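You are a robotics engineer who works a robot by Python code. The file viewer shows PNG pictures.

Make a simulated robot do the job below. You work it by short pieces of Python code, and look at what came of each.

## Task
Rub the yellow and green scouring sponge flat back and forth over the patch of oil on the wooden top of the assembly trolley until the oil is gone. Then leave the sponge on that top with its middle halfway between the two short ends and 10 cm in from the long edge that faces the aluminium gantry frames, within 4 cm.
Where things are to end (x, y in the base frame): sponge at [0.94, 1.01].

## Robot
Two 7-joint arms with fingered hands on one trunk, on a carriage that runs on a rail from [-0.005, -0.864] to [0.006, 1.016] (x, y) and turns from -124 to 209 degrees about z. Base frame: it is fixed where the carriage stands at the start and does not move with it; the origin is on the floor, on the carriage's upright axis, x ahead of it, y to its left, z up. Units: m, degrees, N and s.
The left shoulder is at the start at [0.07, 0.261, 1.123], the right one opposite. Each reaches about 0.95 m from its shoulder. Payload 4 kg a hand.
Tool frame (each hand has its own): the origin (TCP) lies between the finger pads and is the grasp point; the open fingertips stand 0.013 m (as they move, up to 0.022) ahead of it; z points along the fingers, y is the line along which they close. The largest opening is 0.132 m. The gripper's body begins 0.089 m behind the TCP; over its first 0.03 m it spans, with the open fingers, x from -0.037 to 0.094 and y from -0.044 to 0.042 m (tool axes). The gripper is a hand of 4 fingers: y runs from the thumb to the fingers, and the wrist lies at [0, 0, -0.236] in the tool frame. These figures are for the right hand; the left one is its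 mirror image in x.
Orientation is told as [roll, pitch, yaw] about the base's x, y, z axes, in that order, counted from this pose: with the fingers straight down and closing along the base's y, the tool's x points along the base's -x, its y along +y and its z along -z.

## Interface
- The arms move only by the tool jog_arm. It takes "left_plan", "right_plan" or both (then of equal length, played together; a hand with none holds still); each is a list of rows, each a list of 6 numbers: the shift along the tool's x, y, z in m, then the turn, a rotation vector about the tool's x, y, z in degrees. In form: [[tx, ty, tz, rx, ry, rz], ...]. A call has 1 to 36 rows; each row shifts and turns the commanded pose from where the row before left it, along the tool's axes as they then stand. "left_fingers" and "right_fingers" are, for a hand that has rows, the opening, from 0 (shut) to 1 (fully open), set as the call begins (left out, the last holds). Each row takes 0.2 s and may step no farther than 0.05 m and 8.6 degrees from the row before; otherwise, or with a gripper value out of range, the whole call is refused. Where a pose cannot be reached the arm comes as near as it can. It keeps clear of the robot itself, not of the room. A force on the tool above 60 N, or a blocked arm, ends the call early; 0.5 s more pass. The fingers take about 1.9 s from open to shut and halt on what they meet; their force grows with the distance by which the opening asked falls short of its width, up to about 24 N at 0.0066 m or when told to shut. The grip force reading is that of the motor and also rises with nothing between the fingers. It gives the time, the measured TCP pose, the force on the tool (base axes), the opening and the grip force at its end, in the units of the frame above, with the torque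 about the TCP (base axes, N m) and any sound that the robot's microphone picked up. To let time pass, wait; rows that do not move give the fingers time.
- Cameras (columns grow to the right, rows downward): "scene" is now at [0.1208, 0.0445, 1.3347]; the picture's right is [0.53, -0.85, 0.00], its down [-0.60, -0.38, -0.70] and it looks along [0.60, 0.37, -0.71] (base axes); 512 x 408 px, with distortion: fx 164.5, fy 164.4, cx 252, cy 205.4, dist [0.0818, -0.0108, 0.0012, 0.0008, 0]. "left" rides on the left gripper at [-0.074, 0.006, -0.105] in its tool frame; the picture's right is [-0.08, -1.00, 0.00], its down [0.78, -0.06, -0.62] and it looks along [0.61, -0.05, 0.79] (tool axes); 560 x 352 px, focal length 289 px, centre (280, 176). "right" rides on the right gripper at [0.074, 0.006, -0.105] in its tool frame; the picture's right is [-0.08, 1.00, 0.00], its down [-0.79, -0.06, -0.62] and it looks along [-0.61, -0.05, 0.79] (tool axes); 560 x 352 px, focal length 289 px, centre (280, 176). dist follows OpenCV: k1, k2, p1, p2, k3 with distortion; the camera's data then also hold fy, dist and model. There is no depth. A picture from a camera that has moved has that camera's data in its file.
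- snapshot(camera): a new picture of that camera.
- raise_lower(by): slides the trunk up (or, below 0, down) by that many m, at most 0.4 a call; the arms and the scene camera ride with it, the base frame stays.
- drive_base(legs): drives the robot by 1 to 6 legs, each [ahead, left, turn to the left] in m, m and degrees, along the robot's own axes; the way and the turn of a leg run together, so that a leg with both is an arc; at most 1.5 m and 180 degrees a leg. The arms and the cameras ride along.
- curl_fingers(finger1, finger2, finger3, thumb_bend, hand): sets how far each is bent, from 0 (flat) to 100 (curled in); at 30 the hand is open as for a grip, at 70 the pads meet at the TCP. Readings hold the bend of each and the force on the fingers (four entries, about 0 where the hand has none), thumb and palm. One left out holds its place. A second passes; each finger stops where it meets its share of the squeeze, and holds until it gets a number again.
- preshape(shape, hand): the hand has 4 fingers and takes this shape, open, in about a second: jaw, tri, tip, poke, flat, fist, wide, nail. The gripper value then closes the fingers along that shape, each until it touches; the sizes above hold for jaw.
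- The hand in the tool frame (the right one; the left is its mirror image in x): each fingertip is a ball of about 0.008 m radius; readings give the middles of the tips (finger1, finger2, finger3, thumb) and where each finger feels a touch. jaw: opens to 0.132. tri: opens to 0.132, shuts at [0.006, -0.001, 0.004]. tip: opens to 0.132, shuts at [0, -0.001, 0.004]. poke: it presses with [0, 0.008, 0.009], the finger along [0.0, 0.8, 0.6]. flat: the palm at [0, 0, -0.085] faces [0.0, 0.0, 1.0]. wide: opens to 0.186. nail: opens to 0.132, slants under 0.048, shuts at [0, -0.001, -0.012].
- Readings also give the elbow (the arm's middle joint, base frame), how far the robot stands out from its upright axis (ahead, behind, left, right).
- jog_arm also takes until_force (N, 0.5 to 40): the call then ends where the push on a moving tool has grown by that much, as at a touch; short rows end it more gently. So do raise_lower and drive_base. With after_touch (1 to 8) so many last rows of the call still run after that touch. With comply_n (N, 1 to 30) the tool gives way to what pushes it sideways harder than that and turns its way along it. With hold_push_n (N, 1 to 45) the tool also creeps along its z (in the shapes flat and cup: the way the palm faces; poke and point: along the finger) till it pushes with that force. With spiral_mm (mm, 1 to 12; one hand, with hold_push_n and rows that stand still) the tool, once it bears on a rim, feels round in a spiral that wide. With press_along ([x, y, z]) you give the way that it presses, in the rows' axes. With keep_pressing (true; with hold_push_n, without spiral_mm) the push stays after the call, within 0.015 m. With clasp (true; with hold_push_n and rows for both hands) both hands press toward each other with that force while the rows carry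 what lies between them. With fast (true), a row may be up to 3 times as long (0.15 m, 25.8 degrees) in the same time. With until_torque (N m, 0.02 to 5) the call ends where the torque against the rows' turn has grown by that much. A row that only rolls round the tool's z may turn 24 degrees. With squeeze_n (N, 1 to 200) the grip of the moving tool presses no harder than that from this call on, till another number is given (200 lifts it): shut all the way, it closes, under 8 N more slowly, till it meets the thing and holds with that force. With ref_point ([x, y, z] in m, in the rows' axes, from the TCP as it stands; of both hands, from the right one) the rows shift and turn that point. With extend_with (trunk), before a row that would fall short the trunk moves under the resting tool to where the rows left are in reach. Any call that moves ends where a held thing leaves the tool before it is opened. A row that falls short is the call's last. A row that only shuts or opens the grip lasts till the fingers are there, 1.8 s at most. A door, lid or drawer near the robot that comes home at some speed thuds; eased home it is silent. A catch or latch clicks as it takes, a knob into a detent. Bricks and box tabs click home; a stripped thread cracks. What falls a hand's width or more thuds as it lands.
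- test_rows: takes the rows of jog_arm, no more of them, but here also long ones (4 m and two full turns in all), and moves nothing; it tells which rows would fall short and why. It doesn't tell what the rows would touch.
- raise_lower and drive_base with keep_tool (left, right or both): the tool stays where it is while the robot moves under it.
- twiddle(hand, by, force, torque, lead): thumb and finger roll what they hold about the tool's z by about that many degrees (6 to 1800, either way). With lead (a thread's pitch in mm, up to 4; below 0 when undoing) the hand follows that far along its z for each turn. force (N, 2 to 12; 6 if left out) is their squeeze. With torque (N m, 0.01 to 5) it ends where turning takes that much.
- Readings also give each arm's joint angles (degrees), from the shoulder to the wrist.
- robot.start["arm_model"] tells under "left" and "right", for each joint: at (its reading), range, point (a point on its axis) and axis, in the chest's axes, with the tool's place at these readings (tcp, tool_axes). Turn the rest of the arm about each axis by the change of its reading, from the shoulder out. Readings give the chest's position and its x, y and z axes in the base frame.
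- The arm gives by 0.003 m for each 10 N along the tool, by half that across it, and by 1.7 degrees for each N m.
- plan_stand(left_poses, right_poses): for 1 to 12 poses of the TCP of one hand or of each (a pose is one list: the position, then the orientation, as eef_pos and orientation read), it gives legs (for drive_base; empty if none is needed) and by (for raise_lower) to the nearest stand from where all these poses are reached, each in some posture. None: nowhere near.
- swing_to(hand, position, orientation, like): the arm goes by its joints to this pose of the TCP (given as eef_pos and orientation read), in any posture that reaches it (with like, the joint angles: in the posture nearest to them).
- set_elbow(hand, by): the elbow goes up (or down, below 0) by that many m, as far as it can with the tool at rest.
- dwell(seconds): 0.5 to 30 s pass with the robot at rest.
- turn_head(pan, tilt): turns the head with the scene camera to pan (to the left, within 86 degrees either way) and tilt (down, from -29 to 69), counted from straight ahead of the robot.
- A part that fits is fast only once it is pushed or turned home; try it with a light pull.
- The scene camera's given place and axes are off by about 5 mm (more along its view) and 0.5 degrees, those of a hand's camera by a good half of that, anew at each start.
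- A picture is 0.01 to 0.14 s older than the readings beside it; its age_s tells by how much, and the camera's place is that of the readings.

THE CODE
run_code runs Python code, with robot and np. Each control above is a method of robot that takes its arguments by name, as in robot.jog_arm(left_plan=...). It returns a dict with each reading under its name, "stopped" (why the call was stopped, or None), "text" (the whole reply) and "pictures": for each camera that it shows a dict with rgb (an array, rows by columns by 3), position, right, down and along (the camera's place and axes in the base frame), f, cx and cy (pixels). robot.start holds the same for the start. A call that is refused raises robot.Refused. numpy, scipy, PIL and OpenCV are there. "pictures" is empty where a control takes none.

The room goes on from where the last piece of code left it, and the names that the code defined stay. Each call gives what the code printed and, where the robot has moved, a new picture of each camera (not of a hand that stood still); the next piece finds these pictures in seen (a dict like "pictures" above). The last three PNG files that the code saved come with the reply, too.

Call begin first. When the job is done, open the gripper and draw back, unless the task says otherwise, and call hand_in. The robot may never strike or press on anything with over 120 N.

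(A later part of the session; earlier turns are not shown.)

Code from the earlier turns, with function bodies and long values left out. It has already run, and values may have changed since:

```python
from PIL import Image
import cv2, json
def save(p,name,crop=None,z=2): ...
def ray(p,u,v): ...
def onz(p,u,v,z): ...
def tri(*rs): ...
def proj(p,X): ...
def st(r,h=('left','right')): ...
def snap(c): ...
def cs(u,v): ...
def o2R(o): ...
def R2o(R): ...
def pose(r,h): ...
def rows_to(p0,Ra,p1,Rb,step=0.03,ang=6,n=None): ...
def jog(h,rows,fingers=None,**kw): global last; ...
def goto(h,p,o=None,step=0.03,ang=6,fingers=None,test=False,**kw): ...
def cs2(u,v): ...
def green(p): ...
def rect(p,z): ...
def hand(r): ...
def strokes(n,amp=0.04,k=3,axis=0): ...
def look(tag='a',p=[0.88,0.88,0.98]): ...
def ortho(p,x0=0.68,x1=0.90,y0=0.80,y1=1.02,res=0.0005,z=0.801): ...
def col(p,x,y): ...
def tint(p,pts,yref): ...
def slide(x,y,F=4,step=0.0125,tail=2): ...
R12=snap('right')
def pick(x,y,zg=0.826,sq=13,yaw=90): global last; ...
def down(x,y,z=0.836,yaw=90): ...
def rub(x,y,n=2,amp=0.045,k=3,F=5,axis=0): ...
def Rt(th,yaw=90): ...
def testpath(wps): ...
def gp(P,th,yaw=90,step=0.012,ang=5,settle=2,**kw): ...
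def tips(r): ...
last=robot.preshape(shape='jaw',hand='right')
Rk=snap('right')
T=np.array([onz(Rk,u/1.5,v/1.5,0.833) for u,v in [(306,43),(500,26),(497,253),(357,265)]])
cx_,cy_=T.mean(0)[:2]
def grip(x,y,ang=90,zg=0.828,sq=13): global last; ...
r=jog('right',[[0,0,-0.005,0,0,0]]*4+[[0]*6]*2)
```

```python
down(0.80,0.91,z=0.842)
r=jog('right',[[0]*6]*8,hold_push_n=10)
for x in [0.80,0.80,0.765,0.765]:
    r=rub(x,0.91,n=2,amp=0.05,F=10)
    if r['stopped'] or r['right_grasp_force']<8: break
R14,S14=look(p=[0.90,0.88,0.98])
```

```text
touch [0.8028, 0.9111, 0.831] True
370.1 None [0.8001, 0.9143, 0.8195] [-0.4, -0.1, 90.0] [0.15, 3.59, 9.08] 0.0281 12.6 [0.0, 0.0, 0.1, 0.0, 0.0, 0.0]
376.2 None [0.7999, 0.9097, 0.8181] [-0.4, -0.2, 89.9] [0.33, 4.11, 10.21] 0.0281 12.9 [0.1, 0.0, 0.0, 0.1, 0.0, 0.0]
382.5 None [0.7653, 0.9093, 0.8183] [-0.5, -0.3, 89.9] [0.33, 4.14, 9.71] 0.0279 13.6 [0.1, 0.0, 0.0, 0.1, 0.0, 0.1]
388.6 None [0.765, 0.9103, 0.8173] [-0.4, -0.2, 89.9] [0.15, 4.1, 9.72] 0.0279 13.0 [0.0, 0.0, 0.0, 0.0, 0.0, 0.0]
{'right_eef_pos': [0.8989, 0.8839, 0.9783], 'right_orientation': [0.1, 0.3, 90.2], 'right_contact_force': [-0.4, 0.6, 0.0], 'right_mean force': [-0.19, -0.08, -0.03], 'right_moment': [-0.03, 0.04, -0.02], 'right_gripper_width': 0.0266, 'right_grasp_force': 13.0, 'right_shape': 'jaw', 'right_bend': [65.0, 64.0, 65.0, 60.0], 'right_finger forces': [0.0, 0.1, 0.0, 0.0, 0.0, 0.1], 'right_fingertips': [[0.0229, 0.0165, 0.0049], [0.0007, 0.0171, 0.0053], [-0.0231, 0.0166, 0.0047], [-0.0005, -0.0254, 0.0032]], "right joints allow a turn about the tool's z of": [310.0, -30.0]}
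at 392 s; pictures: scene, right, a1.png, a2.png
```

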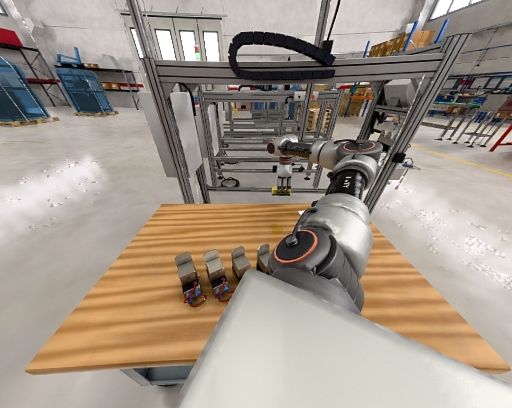

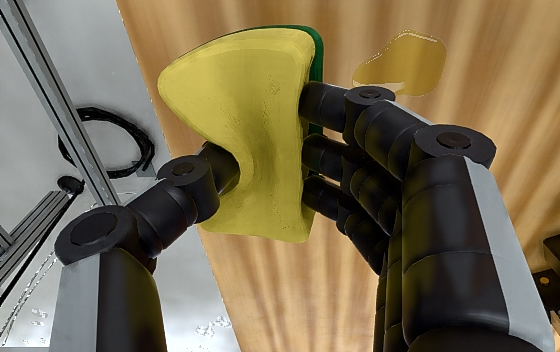

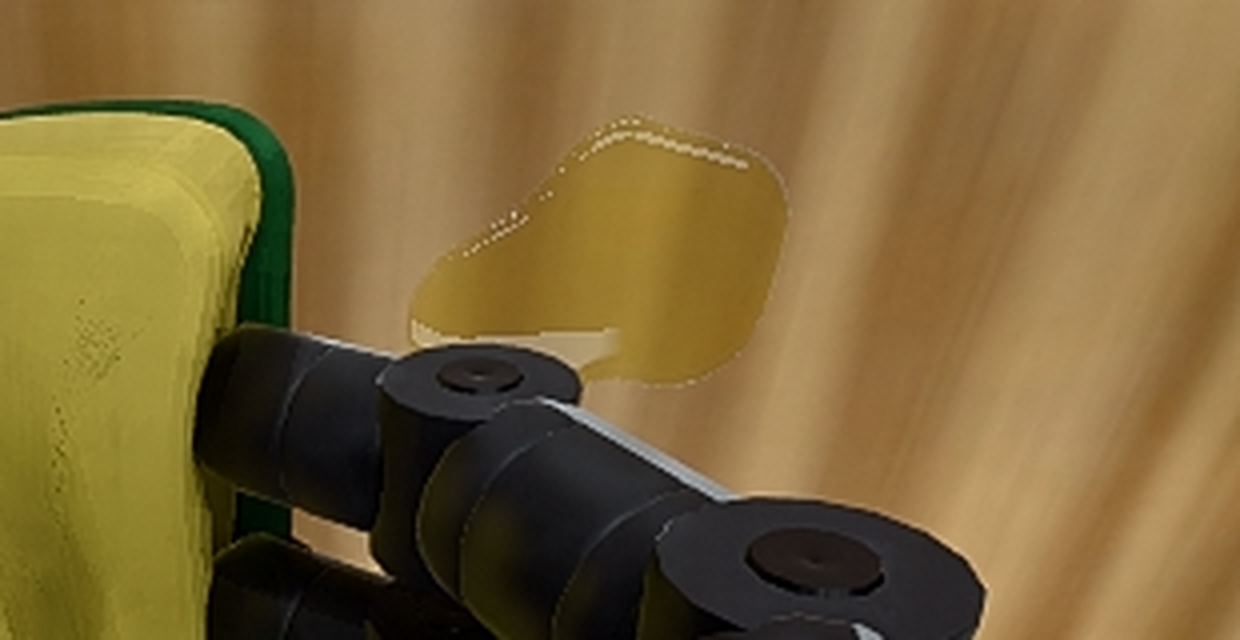

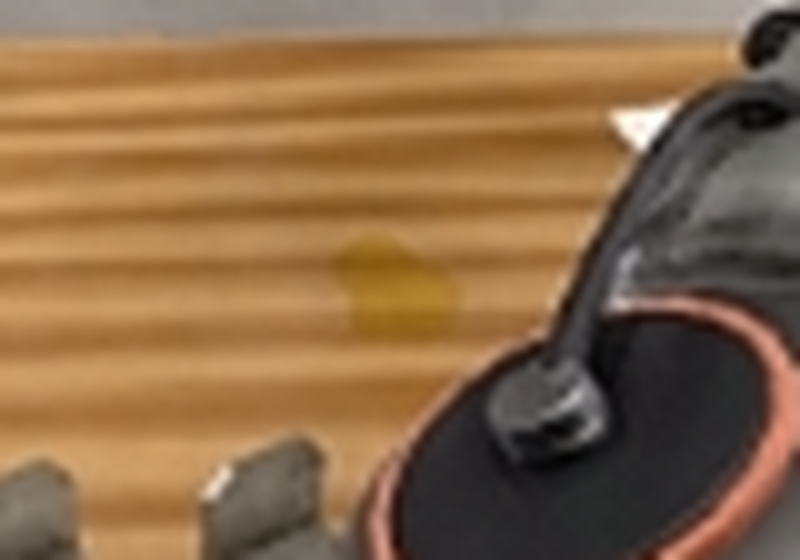

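```python
down(0.785,0.91,z=0.842)
for i in range(3):
    r=rub(0.785,0.91,n=1,amp=0.045,k=7,F=3)
r=slide(0.86,0.925,F=3); save(snap('right'),'a.png',None,1.5)
r=jog('right',[[0]*6]*9,fingers=0.85)
r=goto('right',[0.862,0.92,0.87],[0,0,90],step=0.012); r=jog('right',[[0]*6]*2)
Rk=snap('right'); save(Rk,'b.png',None,1.5)
def yellow_rect(p,z=0.833):
    hsv=cv2.cvtColor(p['rgb'],cv2.COLOR_RGB2HSV)
    m=((hsv[...,0]>=25)&(hsv[...,0]<40)&(hsv[...,1]>100)&(hsv[...,2]>90)).astype(np.uint8)
    m=cv2.morphologyEx(m,cv2.MORPH_OPEN,np.ones((5,5)))
    cs_,_=cv2.findContours(m,cv2.RETR_EXTERNAL,cv2.CHAIN_APPROX_NONE)
    c=max(cs_,key=cv2.contourArea)[:,0]
    pts=np.array([onz(p,u+0.5,v+0.5,z)[:2] for u,v in c],np.float32)
    return cv2.minAreaRect(pts*1000)
print(yellow_rect(Rk))
```

```text
touch [0.7858, 0.9081, 0.8301] True
404.1 None [0.7854, 0.9104, 0.8288] [-0.2, -0.1, 89.8] [0.21, 1.14, 2.64] 0.0266 12.8 [0.0, 0.1, 0.1, 0.0, 0.0, 0.0]
410.9 None [0.7846, 0.9108, 0.8288] [-0.1, -0.1, 89.8] [0.06, 1.16, 2.99] 0.0266 13.2 [0.1, 0.0, 0.0, 0.0, 0.1, 0.0]
417.6 None [0.7858, 0.9106, 0.8286] [-0.1, -0.1, 89.8] [0.0, 1.18, 2.62] 0.0266 13.1 [0.1, 0.0, 0.1, 0.0, 0.0, 0.0]
((861.1884155273438, 918.998046875), (64.76250457763672, 98.44239807128906), 0.32165536284446716)
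at 425 s; pictures: scene, right, a.png, b.png
```

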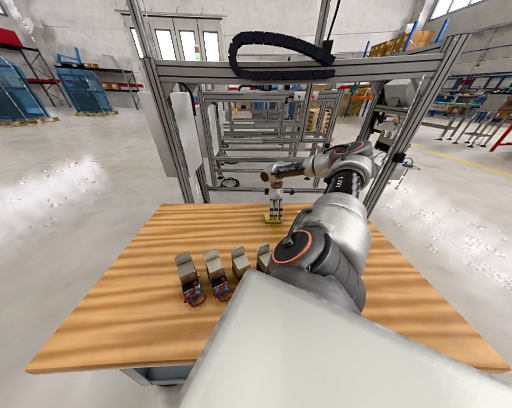

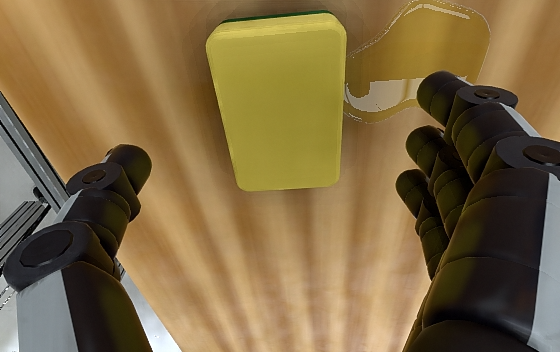

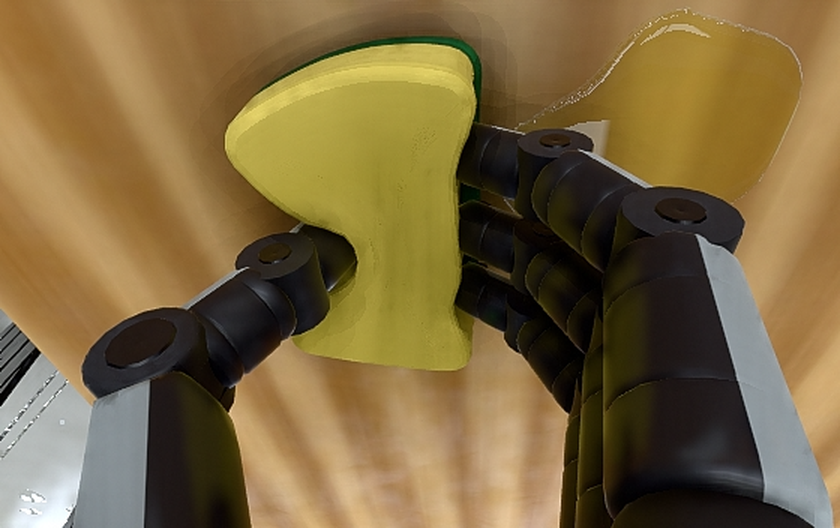

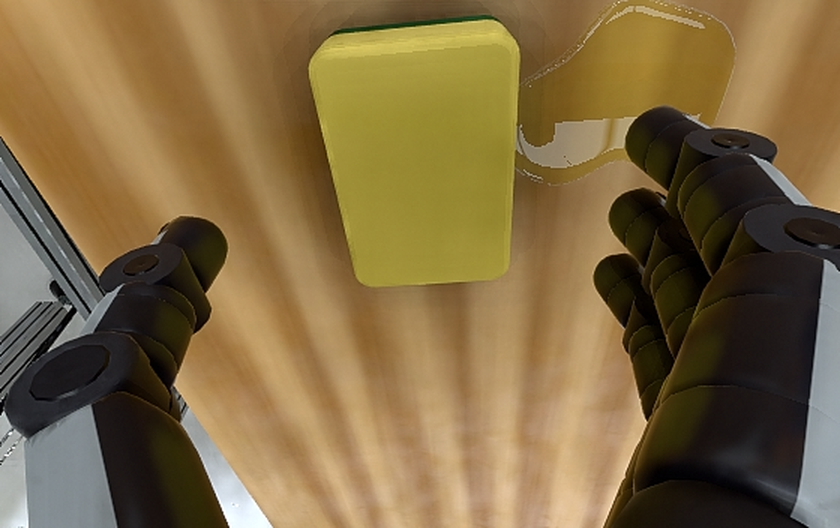

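```python
grip(0.861,0.921,90,zg=0.833,sq=16)
r=slide(0.786,0.91,F=8)
r=jog('right',[[0]*6]*12,hold_push_n=20); hand(r)
for i in range(10):
    r=rub([0.80,0.772][i%2],0.91,n=3,amp=0.05,k=2,F=20)
    if r['stopped'] or r['right_grasp_force']<10 or max(r['right_finger forces'])>2: break
r=jog('right',[[0]*6]*8,hold_push_n=4)
r=slide(0.87,0.92,F=3); hand(r); save(snap('right'),'a.png',None,2)
```

```text
{'right_eef_pos': [0.8612, 0.9215, 0.8346], 'right_orientation': [-0.2, 0.1, 90.2], 'right_contact_force': [-1.4, 0.1, 1.8], 'right_mean force': [-1.06, 0.16, 2.15], 'right_moment': [0.02, 0.02, 0.01], 'right_gripper_width': 0.0398, 'right_grasp_force': 0.3, 'right_shape': 'jaw', 'right_bend': [60.0, 60.0, 60.0, 56.0], 'right_finger forces': [0.1, 0.0, 0.1, 0.0, 0.0, 0.0], 'right_fingertips': [[0.0232, 0.0244, 0.0046], [-0.0004, 0.0251, 0.0053], [-0.023, 0.0252, 0.0054], [0.0003, -0.0342, 0.0045]]}
{'right_eef_pos': [0.8617, 0.9199, 0.8367], 'right_orientation': [-0.2, 0.0, 90.2], 'right_contact_force': [0.0, -0.5, 6.9], 'right_mean force': [-1.06, -0.06, 6.05], 'right_moment': [0.0, 0.0, -0.04], 'right_gripper_width': 0.0111, 'right_grasp_force': 15.6, 'right_shape': 'jaw', 'right_bend': [70.0, 70.0, 70.0, 66.0], 'right_finger forces': [0.0, 0.0, 0.1, 0.1, 0.0, 0.0], 'right_fingertips': [[0.0235, 0.0084, 0.0041], [-0.0002, 0.0091, 0.0047], [-0.0231, 0.0085, 0.0037], [0.0005, -0.0128, 0.0007]]}
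{'right_eef_pos': [0.7846, 0.911, 0.818], 'right_orientation': [-0.6, 0.0, 90.2], 'right_contact_force': [-3.5, -0.6, 14.7], 'right_mean force': [-3.49, 0.1, 9.62], 'right_moment': [0.0, -0.11, 0.0], 'right_gripper_width': 0.0009, 'right_grasp_force': 16.6, 'right_shape': 'jaw', 'right_bend': [72.0, 66.0, 72.0, 72.0], 'right_finger forces': [0.0, 6.6, 0.1, 0.1, 0.0, 0.0], 'right_fingertips': [[0.023, 0.0026, 0.0035], [0.0004, 0.0134, 0.0072], [-0.0231, 0.0033, 0.0043], [0.0003, -0.0023, -0.0021]], 'right_touch': [None, [0.0003, 0.0116, 0.0174], None, None], "right joints allow a turn about the tool's z of": [290.0, -50.0]}
447.9 None [0.8021, 0.9135, 0.8168] [-0.7, -0.4, 90.3] [-0.54, 7.57, 19.79] 0.0009 16.0 [0.0, 11.8, 0.0, 0.0, 0.1, 0.1]
{'right_eef_pos': [0.8701, 0.9191, 0.821], 'right_orientation': [-0.4, -0.2, 90.3], 'right_contact_force': [-2.1, 1.2, 4.1], 'right_mean force': [-1.39, 0.05, 4.62], 'right_moment': [0.01, -0.12, -0.01], 'right_gripper_width': 0.0003, 'right_grasp_force': 16.1, 'right_shape': 'jaw', 'right_bend': [73.0, 67.0, 73.0, 71.0], 'right_finger forces': [0.0, 0.0, 0.0, 0.0, 0.0, 0.0], 'right_fingertips': [[0.0232, 0.0006, 0.0042], [0.0003, 0.011, 0.0076], [-0.0228, 0.0001, 0.0033], [0.0001, -0.0033, -0.0022]], "right joints allow a turn about the tool's z of": [310.0, -30.0]}
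at 452 s; pictures: scene, right, a.png
```

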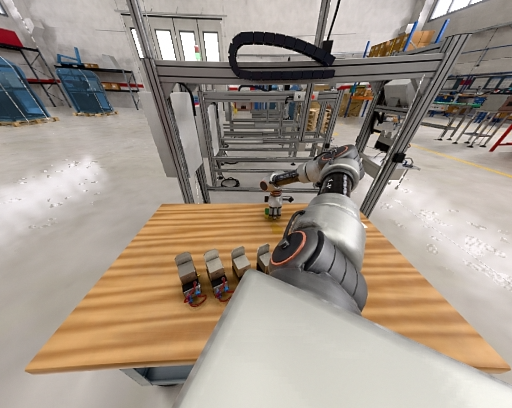

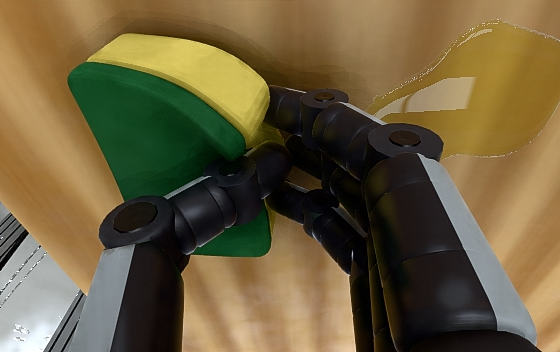

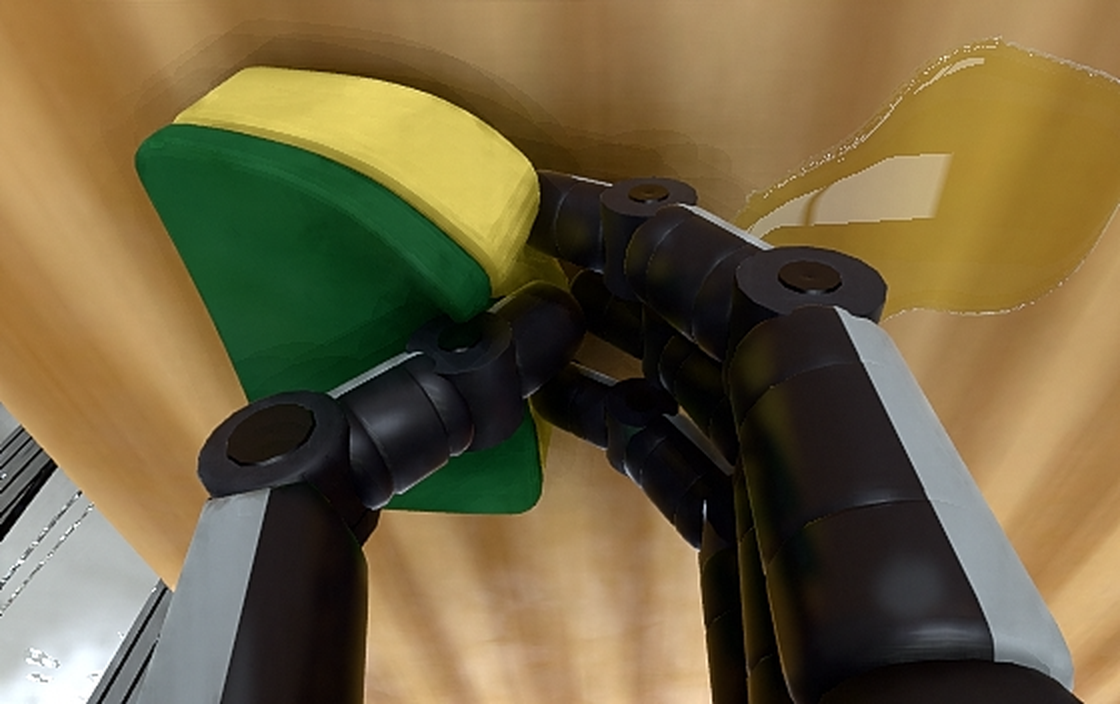

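```python
r=jog('right',[[0,0,-0.002,0,0,0]]*3+[[0]*6]*2); hand(r)
r=jog('right',[[0,0,-0.002,0,0,0]]*4+[[0]*6]*2,fingers=0.2,squeeze_n=200); hand(r)
save(snap('right'),'a.png',None,1.5)
```

```text
{'right_eef_pos': [0.8704, 0.9195, 0.8264], 'right_orientation': [-0.3, -0.2, 90.3], 'right_contact_force': [-0.1, 0.9, 1.5], 'right_mean force': [-0.6, -0.09, 2.33], 'right_moment': [0.0, -0.1, -0.02], 'right_gripper_width': 0.0002, 'right_grasp_force': 15.5, 'right_shape': 'jaw', 'right_bend': [73.0, 67.0, 74.0, 71.0], 'right_finger forces': [0.0, 0.0, 0.1, 0.1, 0.0, 0.0], 'right_fingertips': [[0.0232, 0.0006, 0.0042], [0.0003, 0.011, 0.0076], [-0.0228, 0.0001, 0.0033], [0.0001, -0.0033, -0.0022]], "right joints allow a turn about the tool's z of": [310.0, -30.0]}
{'right_eef_pos': [0.8703, 0.92, 0.8334], 'right_orientation': [-0.1, -0.1, 90.2], 'right_contact_force': [1.1, 0.8, -1.0], 'right_mean force': [-0.1, -0.04, -0.07], 'right_moment': [-0.01, -0.01, -0.01], 'right_gripper_width': 0.0268, 'right_grasp_force': 0.1, 'right_shape': 'jaw', 'right_bend': [62.0, 62.0, 62.0, 62.0], 'right_finger forces': [0.0, 0.1, 0.0, 0.0, 0.0, 0.0], 'right_fingertips': [[0.0229, 0.0211, 0.0048], [-0.0004, 0.0212, 0.0048], [-0.0225, 0.0218, 0.0044], [0.0002, -0.0232, 0.004]], "right joints allow a turn about the tool's z of": [310.0, -30.0]}
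at 454 s; pictures: scene, right, a.png
```

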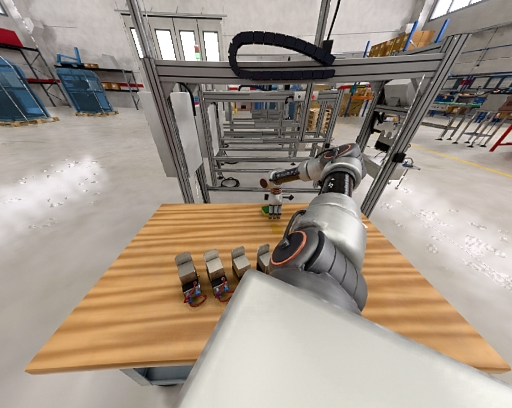

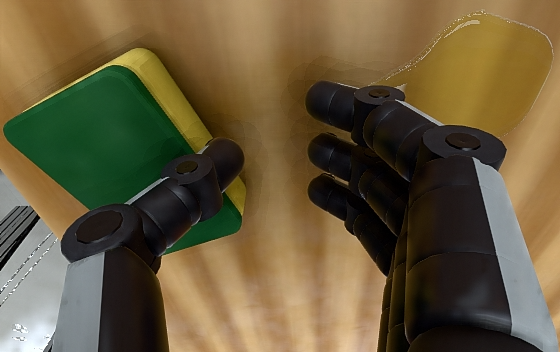

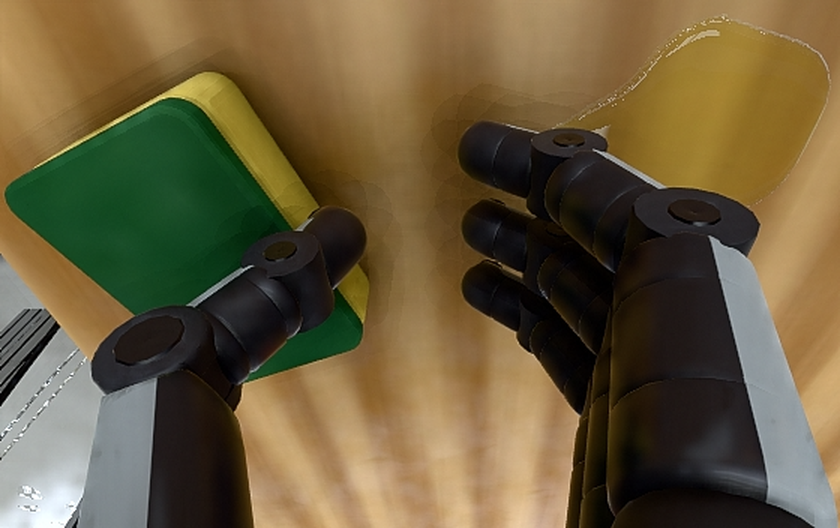

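```python
r=jog('right',[[0,0,-0.012,0,0,0]]*4)
r=goto('right',[0.91,0.92,0.90],[0,0,105],step=0.015,fingers=1.0); r=jog('right',[[0]*6]*4); st(r,['right'])
Rk=snap('right'); print(rect(Rk,0.834)); save(Rk,'a.png',None,2)
```

```text
t 457.6 stopped None base [0.0085, 1.0117, 64.2] chest [0.0072, 1.0126, 1.1892]
right [0.9113, 0.9207, 0.8976] [-0.3, -0.1, 105.0] F [0.4, -0.7, -0.2] M [-0.02, 0.0, 0.02] w 0.1308 g 0.1 q [44.1, 98.8, -63.0, 74.1, 101.5, -73.7, -155.7] elb [0.606, 0.7893, 1.2173]
(array([938.2, 927.2]), array([64.1, 95.1]), 19.9)
at 458 s; pictures: scene, right, a.png
```

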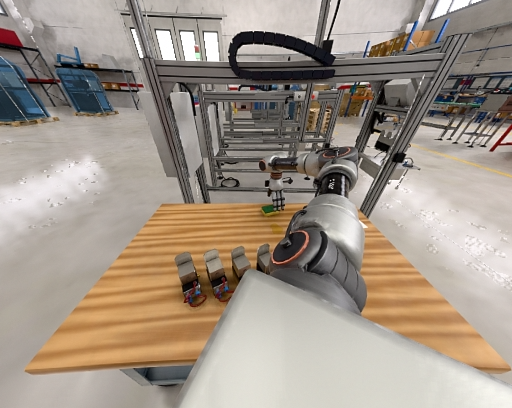

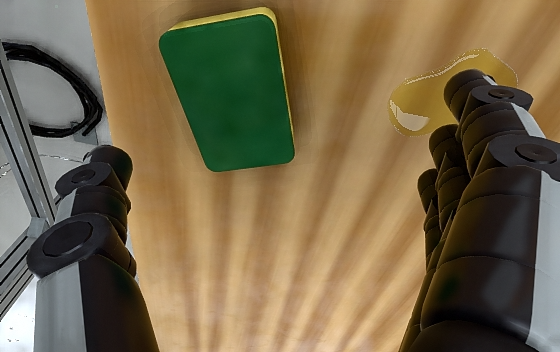

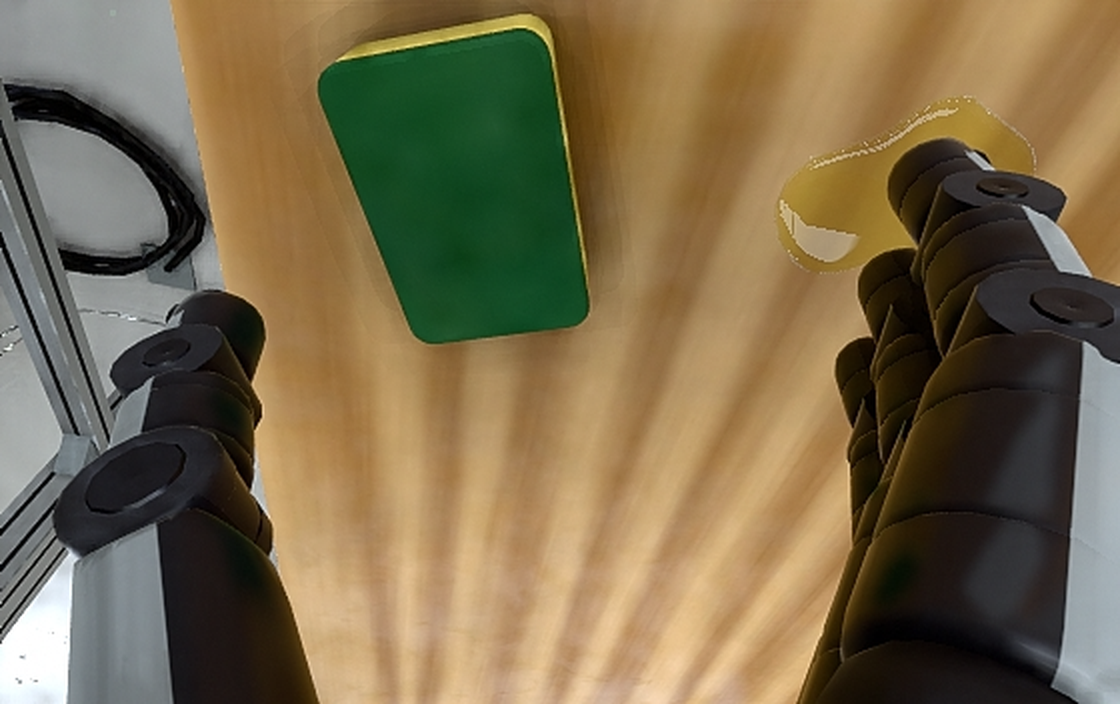

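```python
def inspect():
    r=goto('right',[0.78,0.86,0.90],[0,0,90],step=0.02); r=jog('right',[[0]*6]*2)
    r=goto('right',[0.78,0.86,0.90],[0,0,90],step=0.02); r=jog('right',[[0]*6]*2)
    return snap('right')
def score(p):
    o=ortho(p,0.76,0.81,0.85,0.97,res=0.0005).astype(float)   # columns: y from .97 to .85
    core=o[:,90:125].reshape(-1,3).mean(0); wood=np.vstack([o[:,:30].reshape(-1,3),o[:,-25:].reshape(-1,3)]).mean(0)
    full=ortho(p,0.72,0.86,0.85,0.97,res=0.0005).astype(float)
    ratio=full[...,2]/full[...,0]; ref=np.median(np.hstack([ratio[:,:25],ratio[:,-25:]]),1)[:,None]
    return (core/wood).round(3), round(float(((ratio/ref)<0.8).sum())*0.0025,1)
R15=inspect()
print(score(R12),score(R15))
Image.fromarray(np.hstack([ortho(R12,0.68,0.88,0.83,0.99,res=0.0003),ortho(R15,0.68,0.88,0.83,0.99,res=0.0003)])).save('a.png')
```

```text
(array([0.946, 0.943, 0.574]), 38.7) (array([0.95 , 0.948, 0.577]), 38.7)
at 461 s; pictures: scene, right, a.png
```

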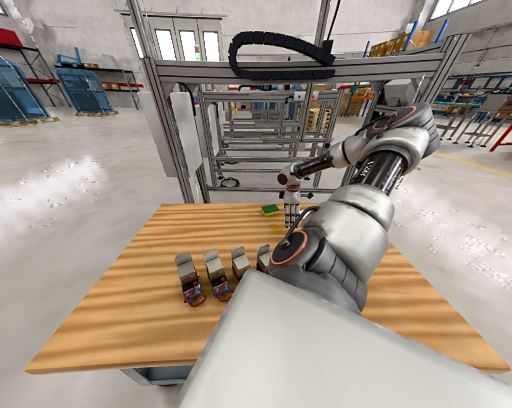

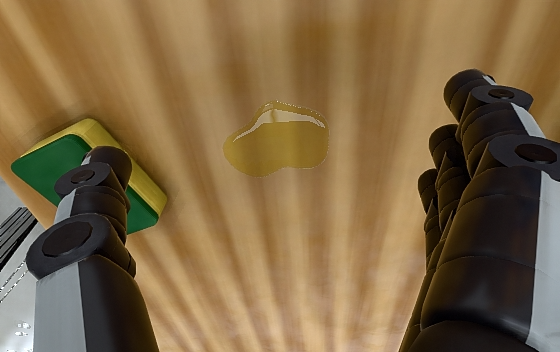

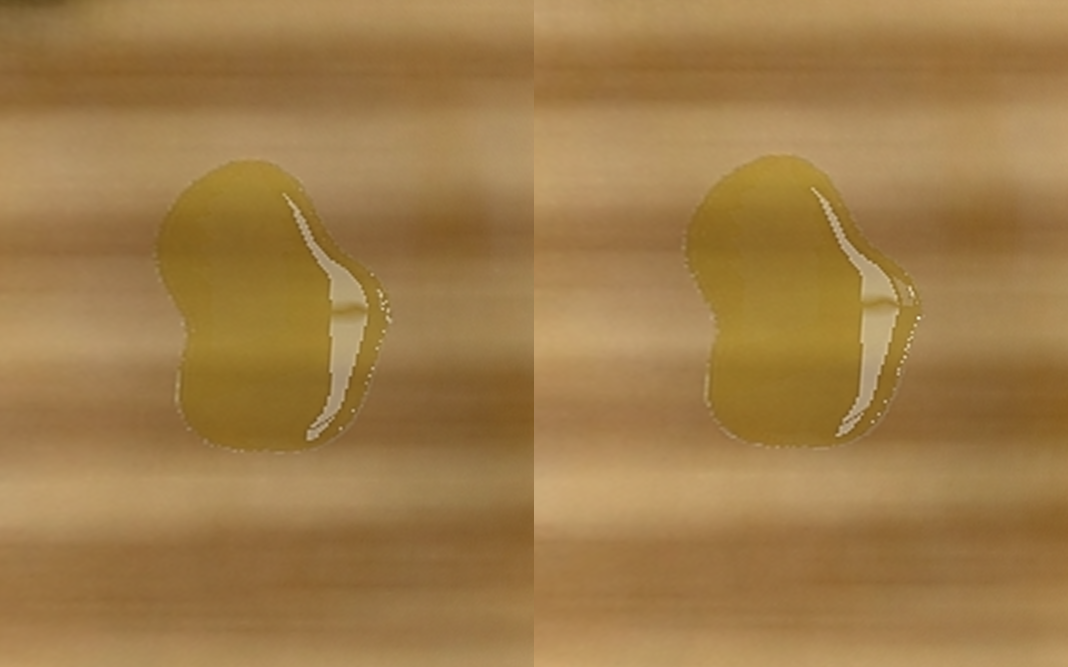

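```python
r=goto('right',[0.90,0.92,0.90],[0,0,100],step=0.02)
r=goto('right',[0.938,0.927,0.885],[0,0,110],step=0.015); r=jog('right',[[0]*6]*2); st(r,['right'])
grip(0.938,0.927,110,zg=0.825,sq=11)
r=jog('right',[[0,0,-0.005,0,0,0]]*4+[[0]*6]*2); hand(r)
save(snap('right'),'a.png',None,1.2)
down(0.786,0.91,z=0.84)
r=jog('right',[[0]*6]*10,hold_push_n=7); hand(r)
```

```text
t 464.6 stopped None base [0.0085, 1.0117, 64.2] chest [0.0072, 1.0126, 1.1892]
right [0.9365, 0.9258, 0.8858] [0.0, 0.1, 109.8] F [-0.1, -0.6, -0.1] M [0.04, 0.0, -0.03] w 0.1308 g 0.0 q [44.0, 91.9, -58.9, 63.5, 97.8, -77.4, -164.6] elb [0.6179, 0.8163, 1.1886]
{'right_eef_pos': [0.9374, 0.9281, 0.8272], 'right_orientation': [-0.2, 0.1, 109.7], 'right_contact_force': [-0.4, -0.3, 0.3], 'right_mean force': [-0.29, -0.11, 1.18], 'right_moment': [-0.02, 0.0, 0.0], 'right_gripper_width': 0.0414, 'right_grasp_force': 0.7, 'right_shape': 'jaw', 'right_bend': [58.0, 59.0, 59.0, 56.0], 'right_finger forces': [0.0, 0.0, 0.1, 0.0, 0.0, 0.0], 'right_fingertips': [[0.023, 0.0273, 0.0063], [0.0, 0.0271, 0.0057], [-0.0224, 0.0269, 0.0062], [0.0002, -0.0345, 0.0036]]}
{'right_eef_pos': [0.9375, 0.9281, 0.8273], 'right_orientation': [-0.2, 0.1, 109.7], 'right_contact_force': [-0.4, -0.6, 1.7], 'right_mean force': [-0.15, 0.08, 1.1], 'right_moment': [0.0, -0.02, 0.01], 'right_gripper_width': 0.0333, 'right_grasp_force': 10.7, 'right_shape': 'jaw', 'right_bend': [61.0, 62.0, 62.0, 59.0], 'right_finger forces': [0.0, 0.0, 0.0, 0.0, 0.1, 0.0], 'right_fingertips': [[0.0233, 0.0221, 0.0054], [0.0003, 0.0215, 0.0047], [-0.0239, 0.0212, 0.0049], [-0.0004, -0.0273, 0.0028]]}
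{'right_eef_pos': [0.9387, 0.9262, 0.8441], 'right_orientation': [-0.1, 0.1, 109.7], 'right_contact_force': [-0.4, -1.4, -0.5], 'right_mean force': [-0.11, 0.54, 0.04], 'right_moment': [-0.01, 0.01, 0.01], 'right_gripper_width': 0.0313, 'right_grasp_force': 10.9, 'right_shape': 'jaw', 'right_bend': [62.0, 62.0, 62.0, 59.0], 'right_finger forces': [0.1, 0.1, 0.1, 0.0, 0.1, 0.0], 'right_fingertips': [[0.0233, 0.0221, 0.0054], [-0.0006, 0.021, 0.0053], [-0.0231, 0.0204, 0.0045], [0.0007, -0.0257, 0.0027]], "right joints allow a turn about the tool's z of": [330.0, 0.0]}
touch [0.7843, 0.9111, 0.8246] True
{'right_eef_pos': [0.7847, 0.9109, 0.8223], 'right_orientation': [0.0, 0.1, 89.8], 'right_contact_force': [-0.3, -0.4, 6.5], 'right_mean force': [-0.03, -0.1, 3.61], 'right_moment': [0.01, -0.02, 0.02], 'right_gripper_width': 0.0312, 'right_grasp_force': 11.1, 'right_shape': 'jaw', 'right_bend': [62.0, 62.0, 63.0, 59.0], 'right_finger forces': [0.0, 0.0, 0.1, 0.0, 0.0, 0.0], 'right_fingertips': [[0.0233, 0.0221, 0.0054], [-0.0006, 0.021, 0.0053], [-0.0231, 0.0204, 0.0045], [0.0007, -0.0257, 0.0027]], "right joints allow a turn about the tool's z of": [300.0, -50.0]}
at 486 s; pictures: scene, right, a.png
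```

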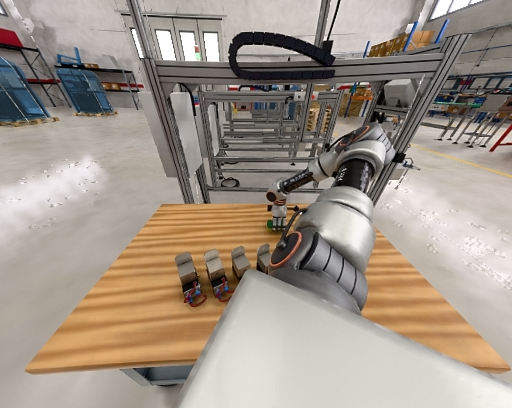

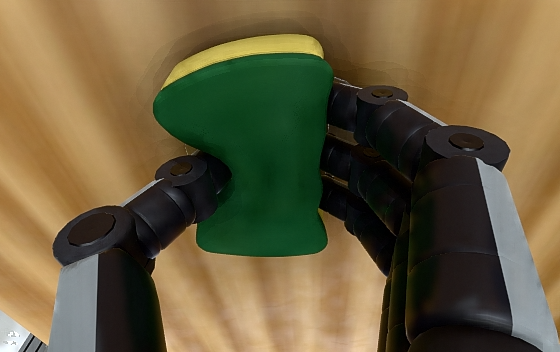

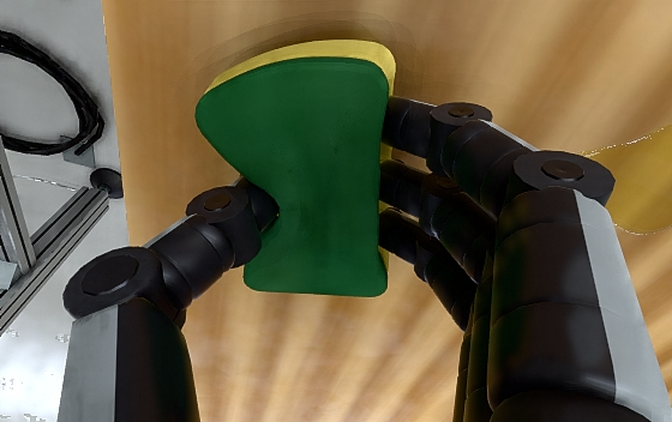

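```python
last=robot.dwell(seconds=15)
ok=True
for x in [0.786,0.76,0.735,0.735,0.76,0.786,0.81,0.835,0.835,0.81,0.786,0.77,0.80,0.77,0.80,0.786]:
    r=rub(x,0.915,n=3,amp=0.06,k=2,F=7)
    if r['stopped'] or r['right_grasp_force']<7 or max(r['right_finger forces'])>2 or r['right_gripper_width']<0.018: ok=False;break
print(ok)
R16,S16=look(p=[0.90,0.88,0.98])
```

```text
507.0 None [0.786, 0.9158, 0.8183] [-0.2, -0.2, 90.1] [-0.04, 2.57, 6.19] 0.0312 11.6 [0.0, 0.0, 0.1, 0.0, 0.0, 0.0]
513.1 None [0.7599, 0.9141, 0.8177] [-0.2, -0.2, 90.0] [-0.38, 2.09, 6.61] 0.0308 10.7 [0.0, 0.0, 0.1, 0.1, 0.0, 0.0]
519.1 None [0.7349, 0.9169, 0.8174] [-0.2, -0.2, 90.1] [0.06, 2.8, 6.56] 0.0308 10.9 [0.0, 0.1, 0.0, 0.0, 0.0, 0.0]
525.2 None [0.7355, 0.9142, 0.8186] [-0.2, -0.2, 90.1] [0.04, 2.34, 6.4] 0.0308 11.5 [0.1, 0.0, 0.0, 0.1, 0.0, 0.0]
531.5 None [0.76, 0.9149, 0.8187] [-0.1, -0.2, 90.1] [-0.42, 2.47, 6.85] 0.0311 11.2 [0.0, 0.0, 0.0, 0.0, 0.1, 0.0]
537.5 None [0.7866, 0.9151, 0.8187] [-0.2, -0.2, 90.0] [0.07, 2.54, 6.51] 0.0311 11.0 [0.0, 0.0, 0.0, 0.1, 0.0, 0.1]
543.6 None [0.8092, 0.9151, 0.819] [-0.2, -0.1, 90.0] [-0.4, 2.42, 6.85] 0.0311 11.1 [0.0, 0.1, 0.0, 0.0, 0.0, 0.0]
549.6 None [0.8353, 0.9159, 0.8199] [-0.2, -0.2, 90.0] [0.17, 2.58, 7.15] 0.0311 10.9 [0.0, 0.1, 0.0, 0.0, 0.1, 0.0]
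555.7 None [0.8357, 0.9135, 0.8205] [-0.2, -0.1, 90.0] [-0.11, 2.25, 6.36] 0.0311 11.1 [0.1, 0.1, 0.0, 0.0, 0.1, 0.0]
561.9 None [0.8094, 0.915, 0.8199] [-0.2, -0.2, 90.0] [-0.09, 2.87, 6.76] 0.0316 10.5 [0.1, 0.0, 0.1, 0.0, 0.1, 0.0]
568.0 None [0.7858, 0.917, 0.8205] [-0.2, -0.2, 90.0] [-0.42, 2.49, 6.33] 0.0316 11.1 [0.0, 0.1, 0.0, 0.0, 0.0, 0.0]
574.0 None [0.7712, 0.9131, 0.8209] [-0.2, -0.1, 90.0] [-0.29, 2.29, 6.06] 0.0316 10.9 [0.1, 0.0, 0.0, 0.0, 0.0, 0.0]
580.1 None [0.7986, 0.9156, 0.8208] [-0.2, -0.2, 90.1] [0.11, 2.45, 6.72] 0.0315 11.1 [0.0, 0.0, 0.0, 0.0, 0.0, 0.0]
586.1 None [0.7697, 0.9151, 0.8202] [-0.2, -0.1, 90.0] [0.24, 2.27, 6.32] 0.0315 11.4 [0.0, 0.1, 0.0, 0.1, 0.0, 0.0]
592.2 None [0.8015, 0.9158, 0.8218] [-0.2, -0.2, 90.0] [-0.19, 2.19, 6.77] 0.0315 10.9 [0.0, 0.1, 0.0, 0.0, 0.1, 0.0]
598.2 None [0.7852, 0.914, 0.8208] [-0.2, -0.2, 90.0] [-0.2, 2.28, 6.22] 0.0312 11.6 [0.1, 0.1, 0.1, 0.1, 0.0, 0.0]
True
{'right_eef_pos': [0.9005, 0.8793, 0.977], 'right_orientation': [0.1, 0.0, 90.0], 'right_contact_force': [-1.1, -0.6, -0.5], 'right_mean force': [-0.21, 0.1, -0.13], 'right_moment': [-0.04, 0.0, 0.01], 'right_gripper_width': 0.0305, 'right_grasp_force': 11.0, 'right_shape': 'jaw', 'right_bend': [62.0, 63.0, 62.0, 60.0], 'right_finger forces': [0.0, 0.1, 0.0, 0.1, 0.0, 0.0], 'right_fingertips': [[0.0231, 0.0208, 0.0053], [0.0002, 0.0196, 0.0055], [-0.0228, 0.021, 0.0055], [-0.0006, -0.0252, 0.0029]], "right joints allow a turn about the tool's z of": [340.0, -20.0]}
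at 602 s; pictures: scene, right, a1.png, a2.png
```

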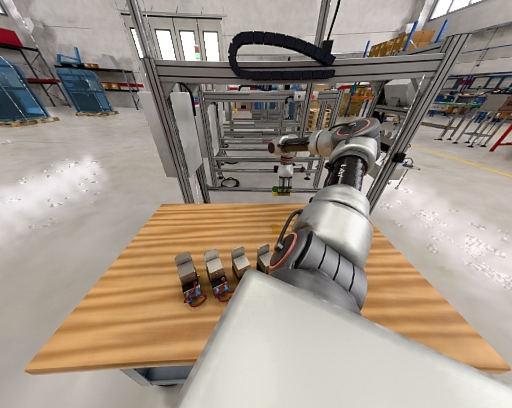

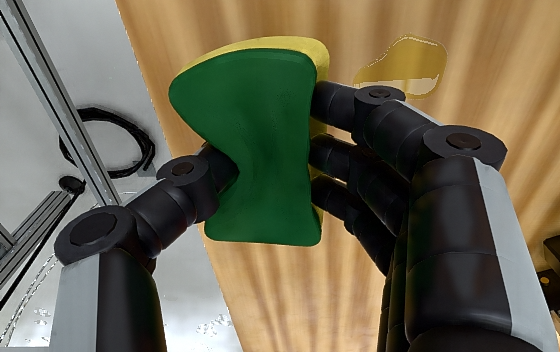

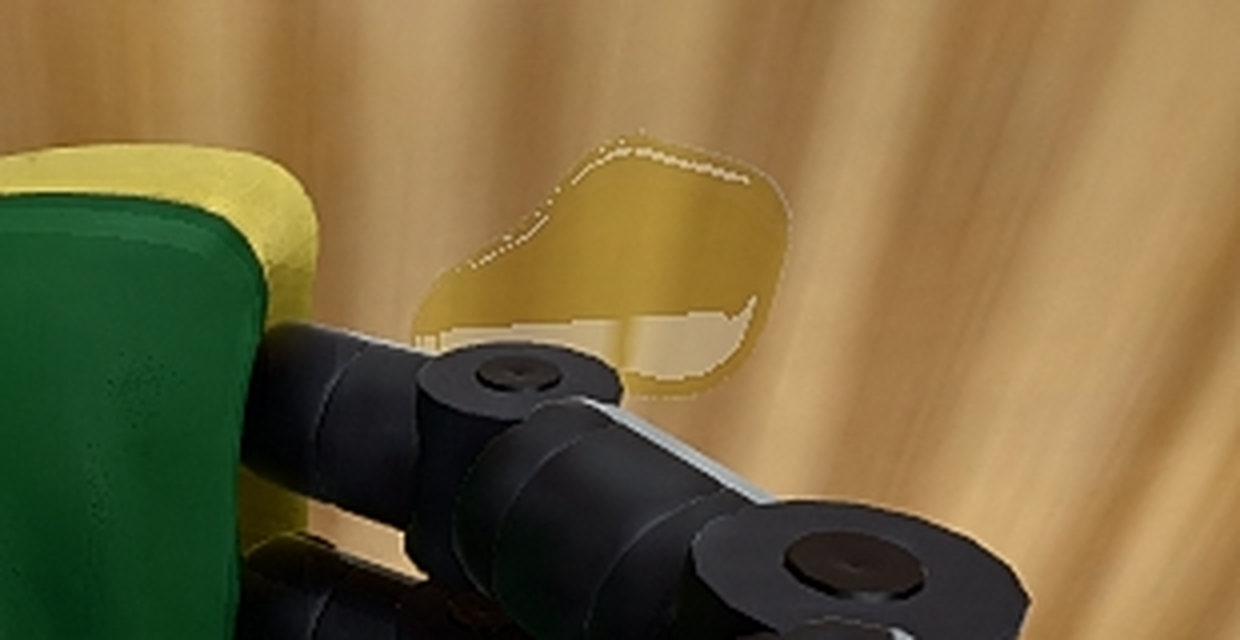

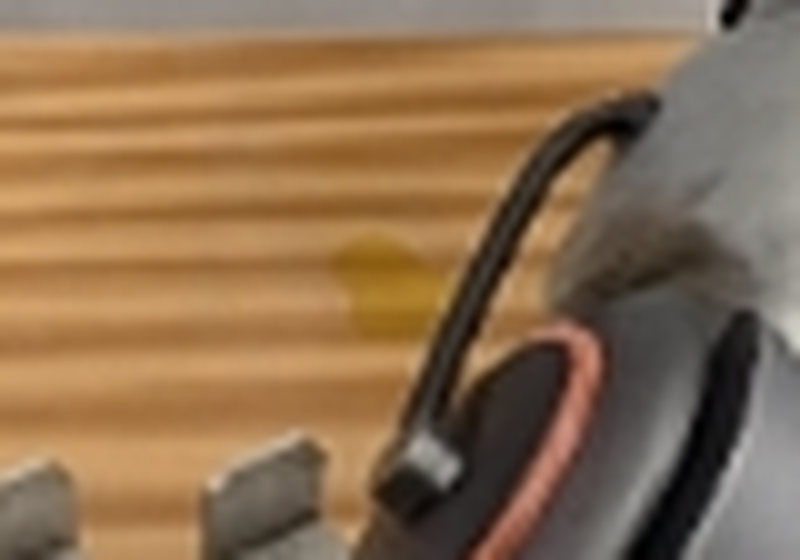

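```python
down(0.939,1.011,z=0.838)
r=goto('right',[0.939,1.011,last['right_eef_pos'][2]+0.0005],[0,0,90],step=0.003); r=jog('right',[[0]*6]*2); st(r,['right'])
r=jog('right',[[0]*6]*6,fingers=0.55,squeeze_n=200)
r=jog('right',[[0]*6]*5,fingers=0.9)
r=jog('right',[[0,0,-0.012,0,0,0]]*6+[[0]*6]*2,fingers=1.0); st(r,['right'])
r=goto('right',[0.93,0.98,0.91],[0,0,90],step=0.015); r=jog('right',[[0]*6]*2)
Rk=snap('right'); print(rect(Rk,0.834)); save(Rk,'a.png',None,2)
```

```text
touch [0.9379, 1.0115, 0.8302] True
t 607.7 stopped None base [0.0085, 1.0117, 64.2] chest [0.0057, 1.0126, 1.1895]
right [0.9388, 1.011, 0.8305] [0.0, 0.0, 90.1] F [0.2, -0.1, 3.0] M [0.01, 0.01, 0.0] w 0.0305 g 11.2 q [31.0, 76.6, -33.5, 58.2, 81.2, -82.5, -140.0] elb [0.6265, 0.8732, 1.1148]
t 613.5 stopped None base [0.0085, 1.0117, 64.2] chest [0.0062, 1.0126, 1.1894]
right [0.9399, 1.01, 0.9006] [0.1, 0.0, 90.1] F [0.2, 0.1, -0.6] M [-0.02, 0.02, 0.01] w 0.1319 g 0.0 q [35.0, 80.6, -31.2, 62.5, 81.3, -90.2, -138.3] elb [0.6298, 0.8622, 1.1382]
(array([ 942.2, 1013.2]), array([95.4, 64. ]), 89.7)
at 615 s; pictures: scene, right, a.png
```

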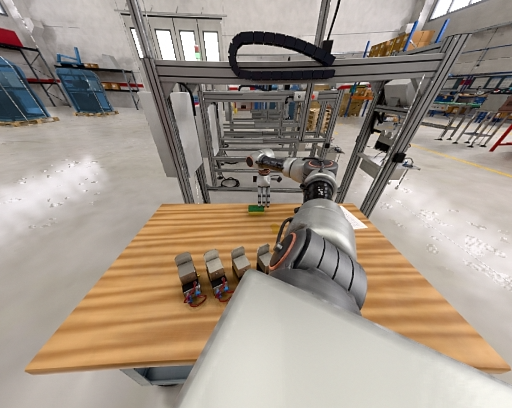

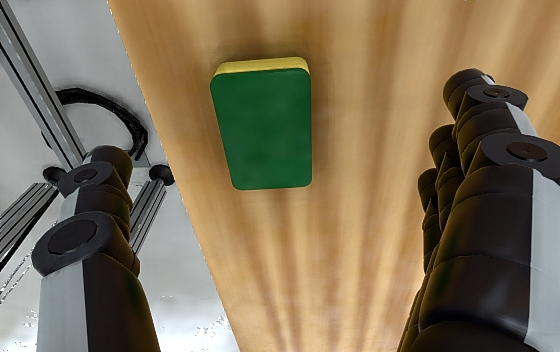

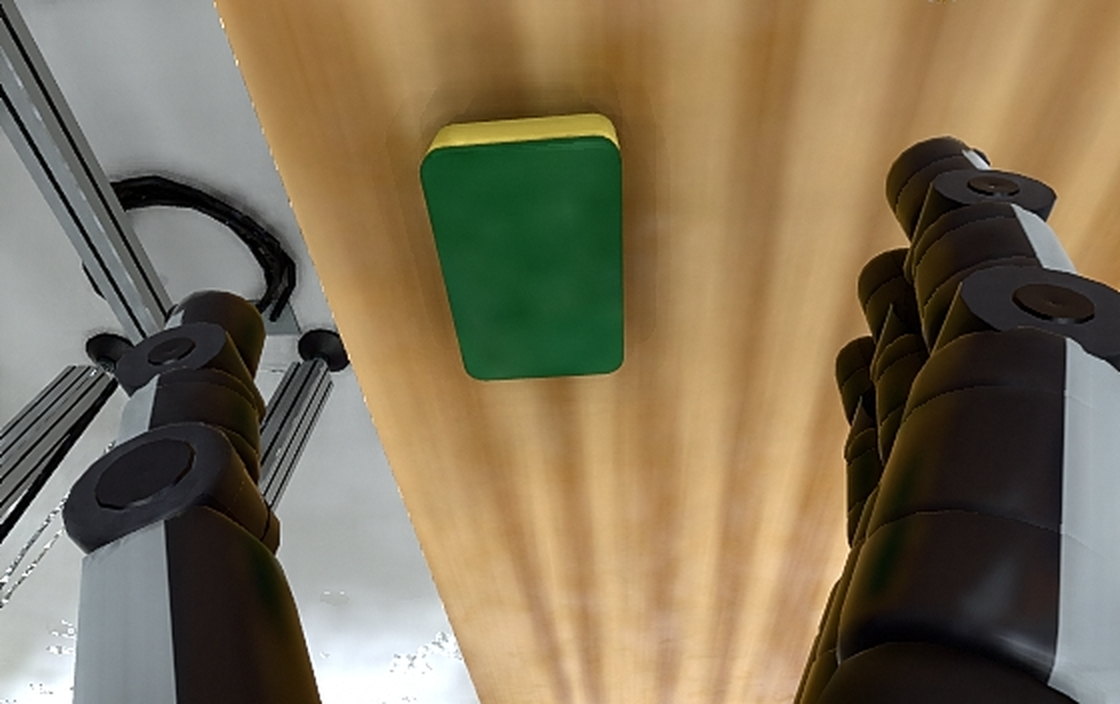

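```python
R17=inspect(); print(score(R17)); save(R17,'a.png',None,2)
r=goto('right',[0.76,0.90,1.06],[0,0,60],step=0.02)
r=goto('right',[0.72,1.02,1.07],[0,0,20],step=0.02); r=jog('right',[[0]*6]*2); st(r)
Rk=snap('right'); Sk=snap('scene'); save(Sk,'b.png',(130,90,400,320),4); save(Rk,'c.png',None,2)
print(proj(Rk,[[0.7383,0.7144,0.801],[0.9437,0.7574,0.801]])*2, proj(Sk,[[0.9437,0.7574,0.801]]))
```

```text
(array([0.94 , 0.938, 0.572]), 39.2)
t 624.0 stopped None base [0.0085, 1.0117, 64.2] chest [0.0072, 1.013, 1.1892]
left [-0.194, 1.5147, 1.1122] [0.0, 0.0, 64.1] F [0.1, -0.2, -0.1] M [-0.02, -0.02, 0.01] w 0.132 g 0.0 q [91.7, 79.7, -63.5, 118.1, -75.6, 114.4, -48.4] elb [-0.4809, 1.4315, 1.2063]
right [0.718, 1.0181, 1.0719] [-0.2, 0.0, 20.0] F [0.3, -0.1, 0.5] M [-0.01, 0.01, 0.01] w 0.1319 g 0.1 q [19.8, 134.1, -35.7, 118.6, 124.6, -65.4, -46.8] elb [0.4973, 0.7838, 1.4304]
[[ -3.9714 -69.7185]
 [145.4452 276.1896]] [[298.0213 210.3482]]
at 624 s; pictures: scene, right, a.png, b.png, c.png
```

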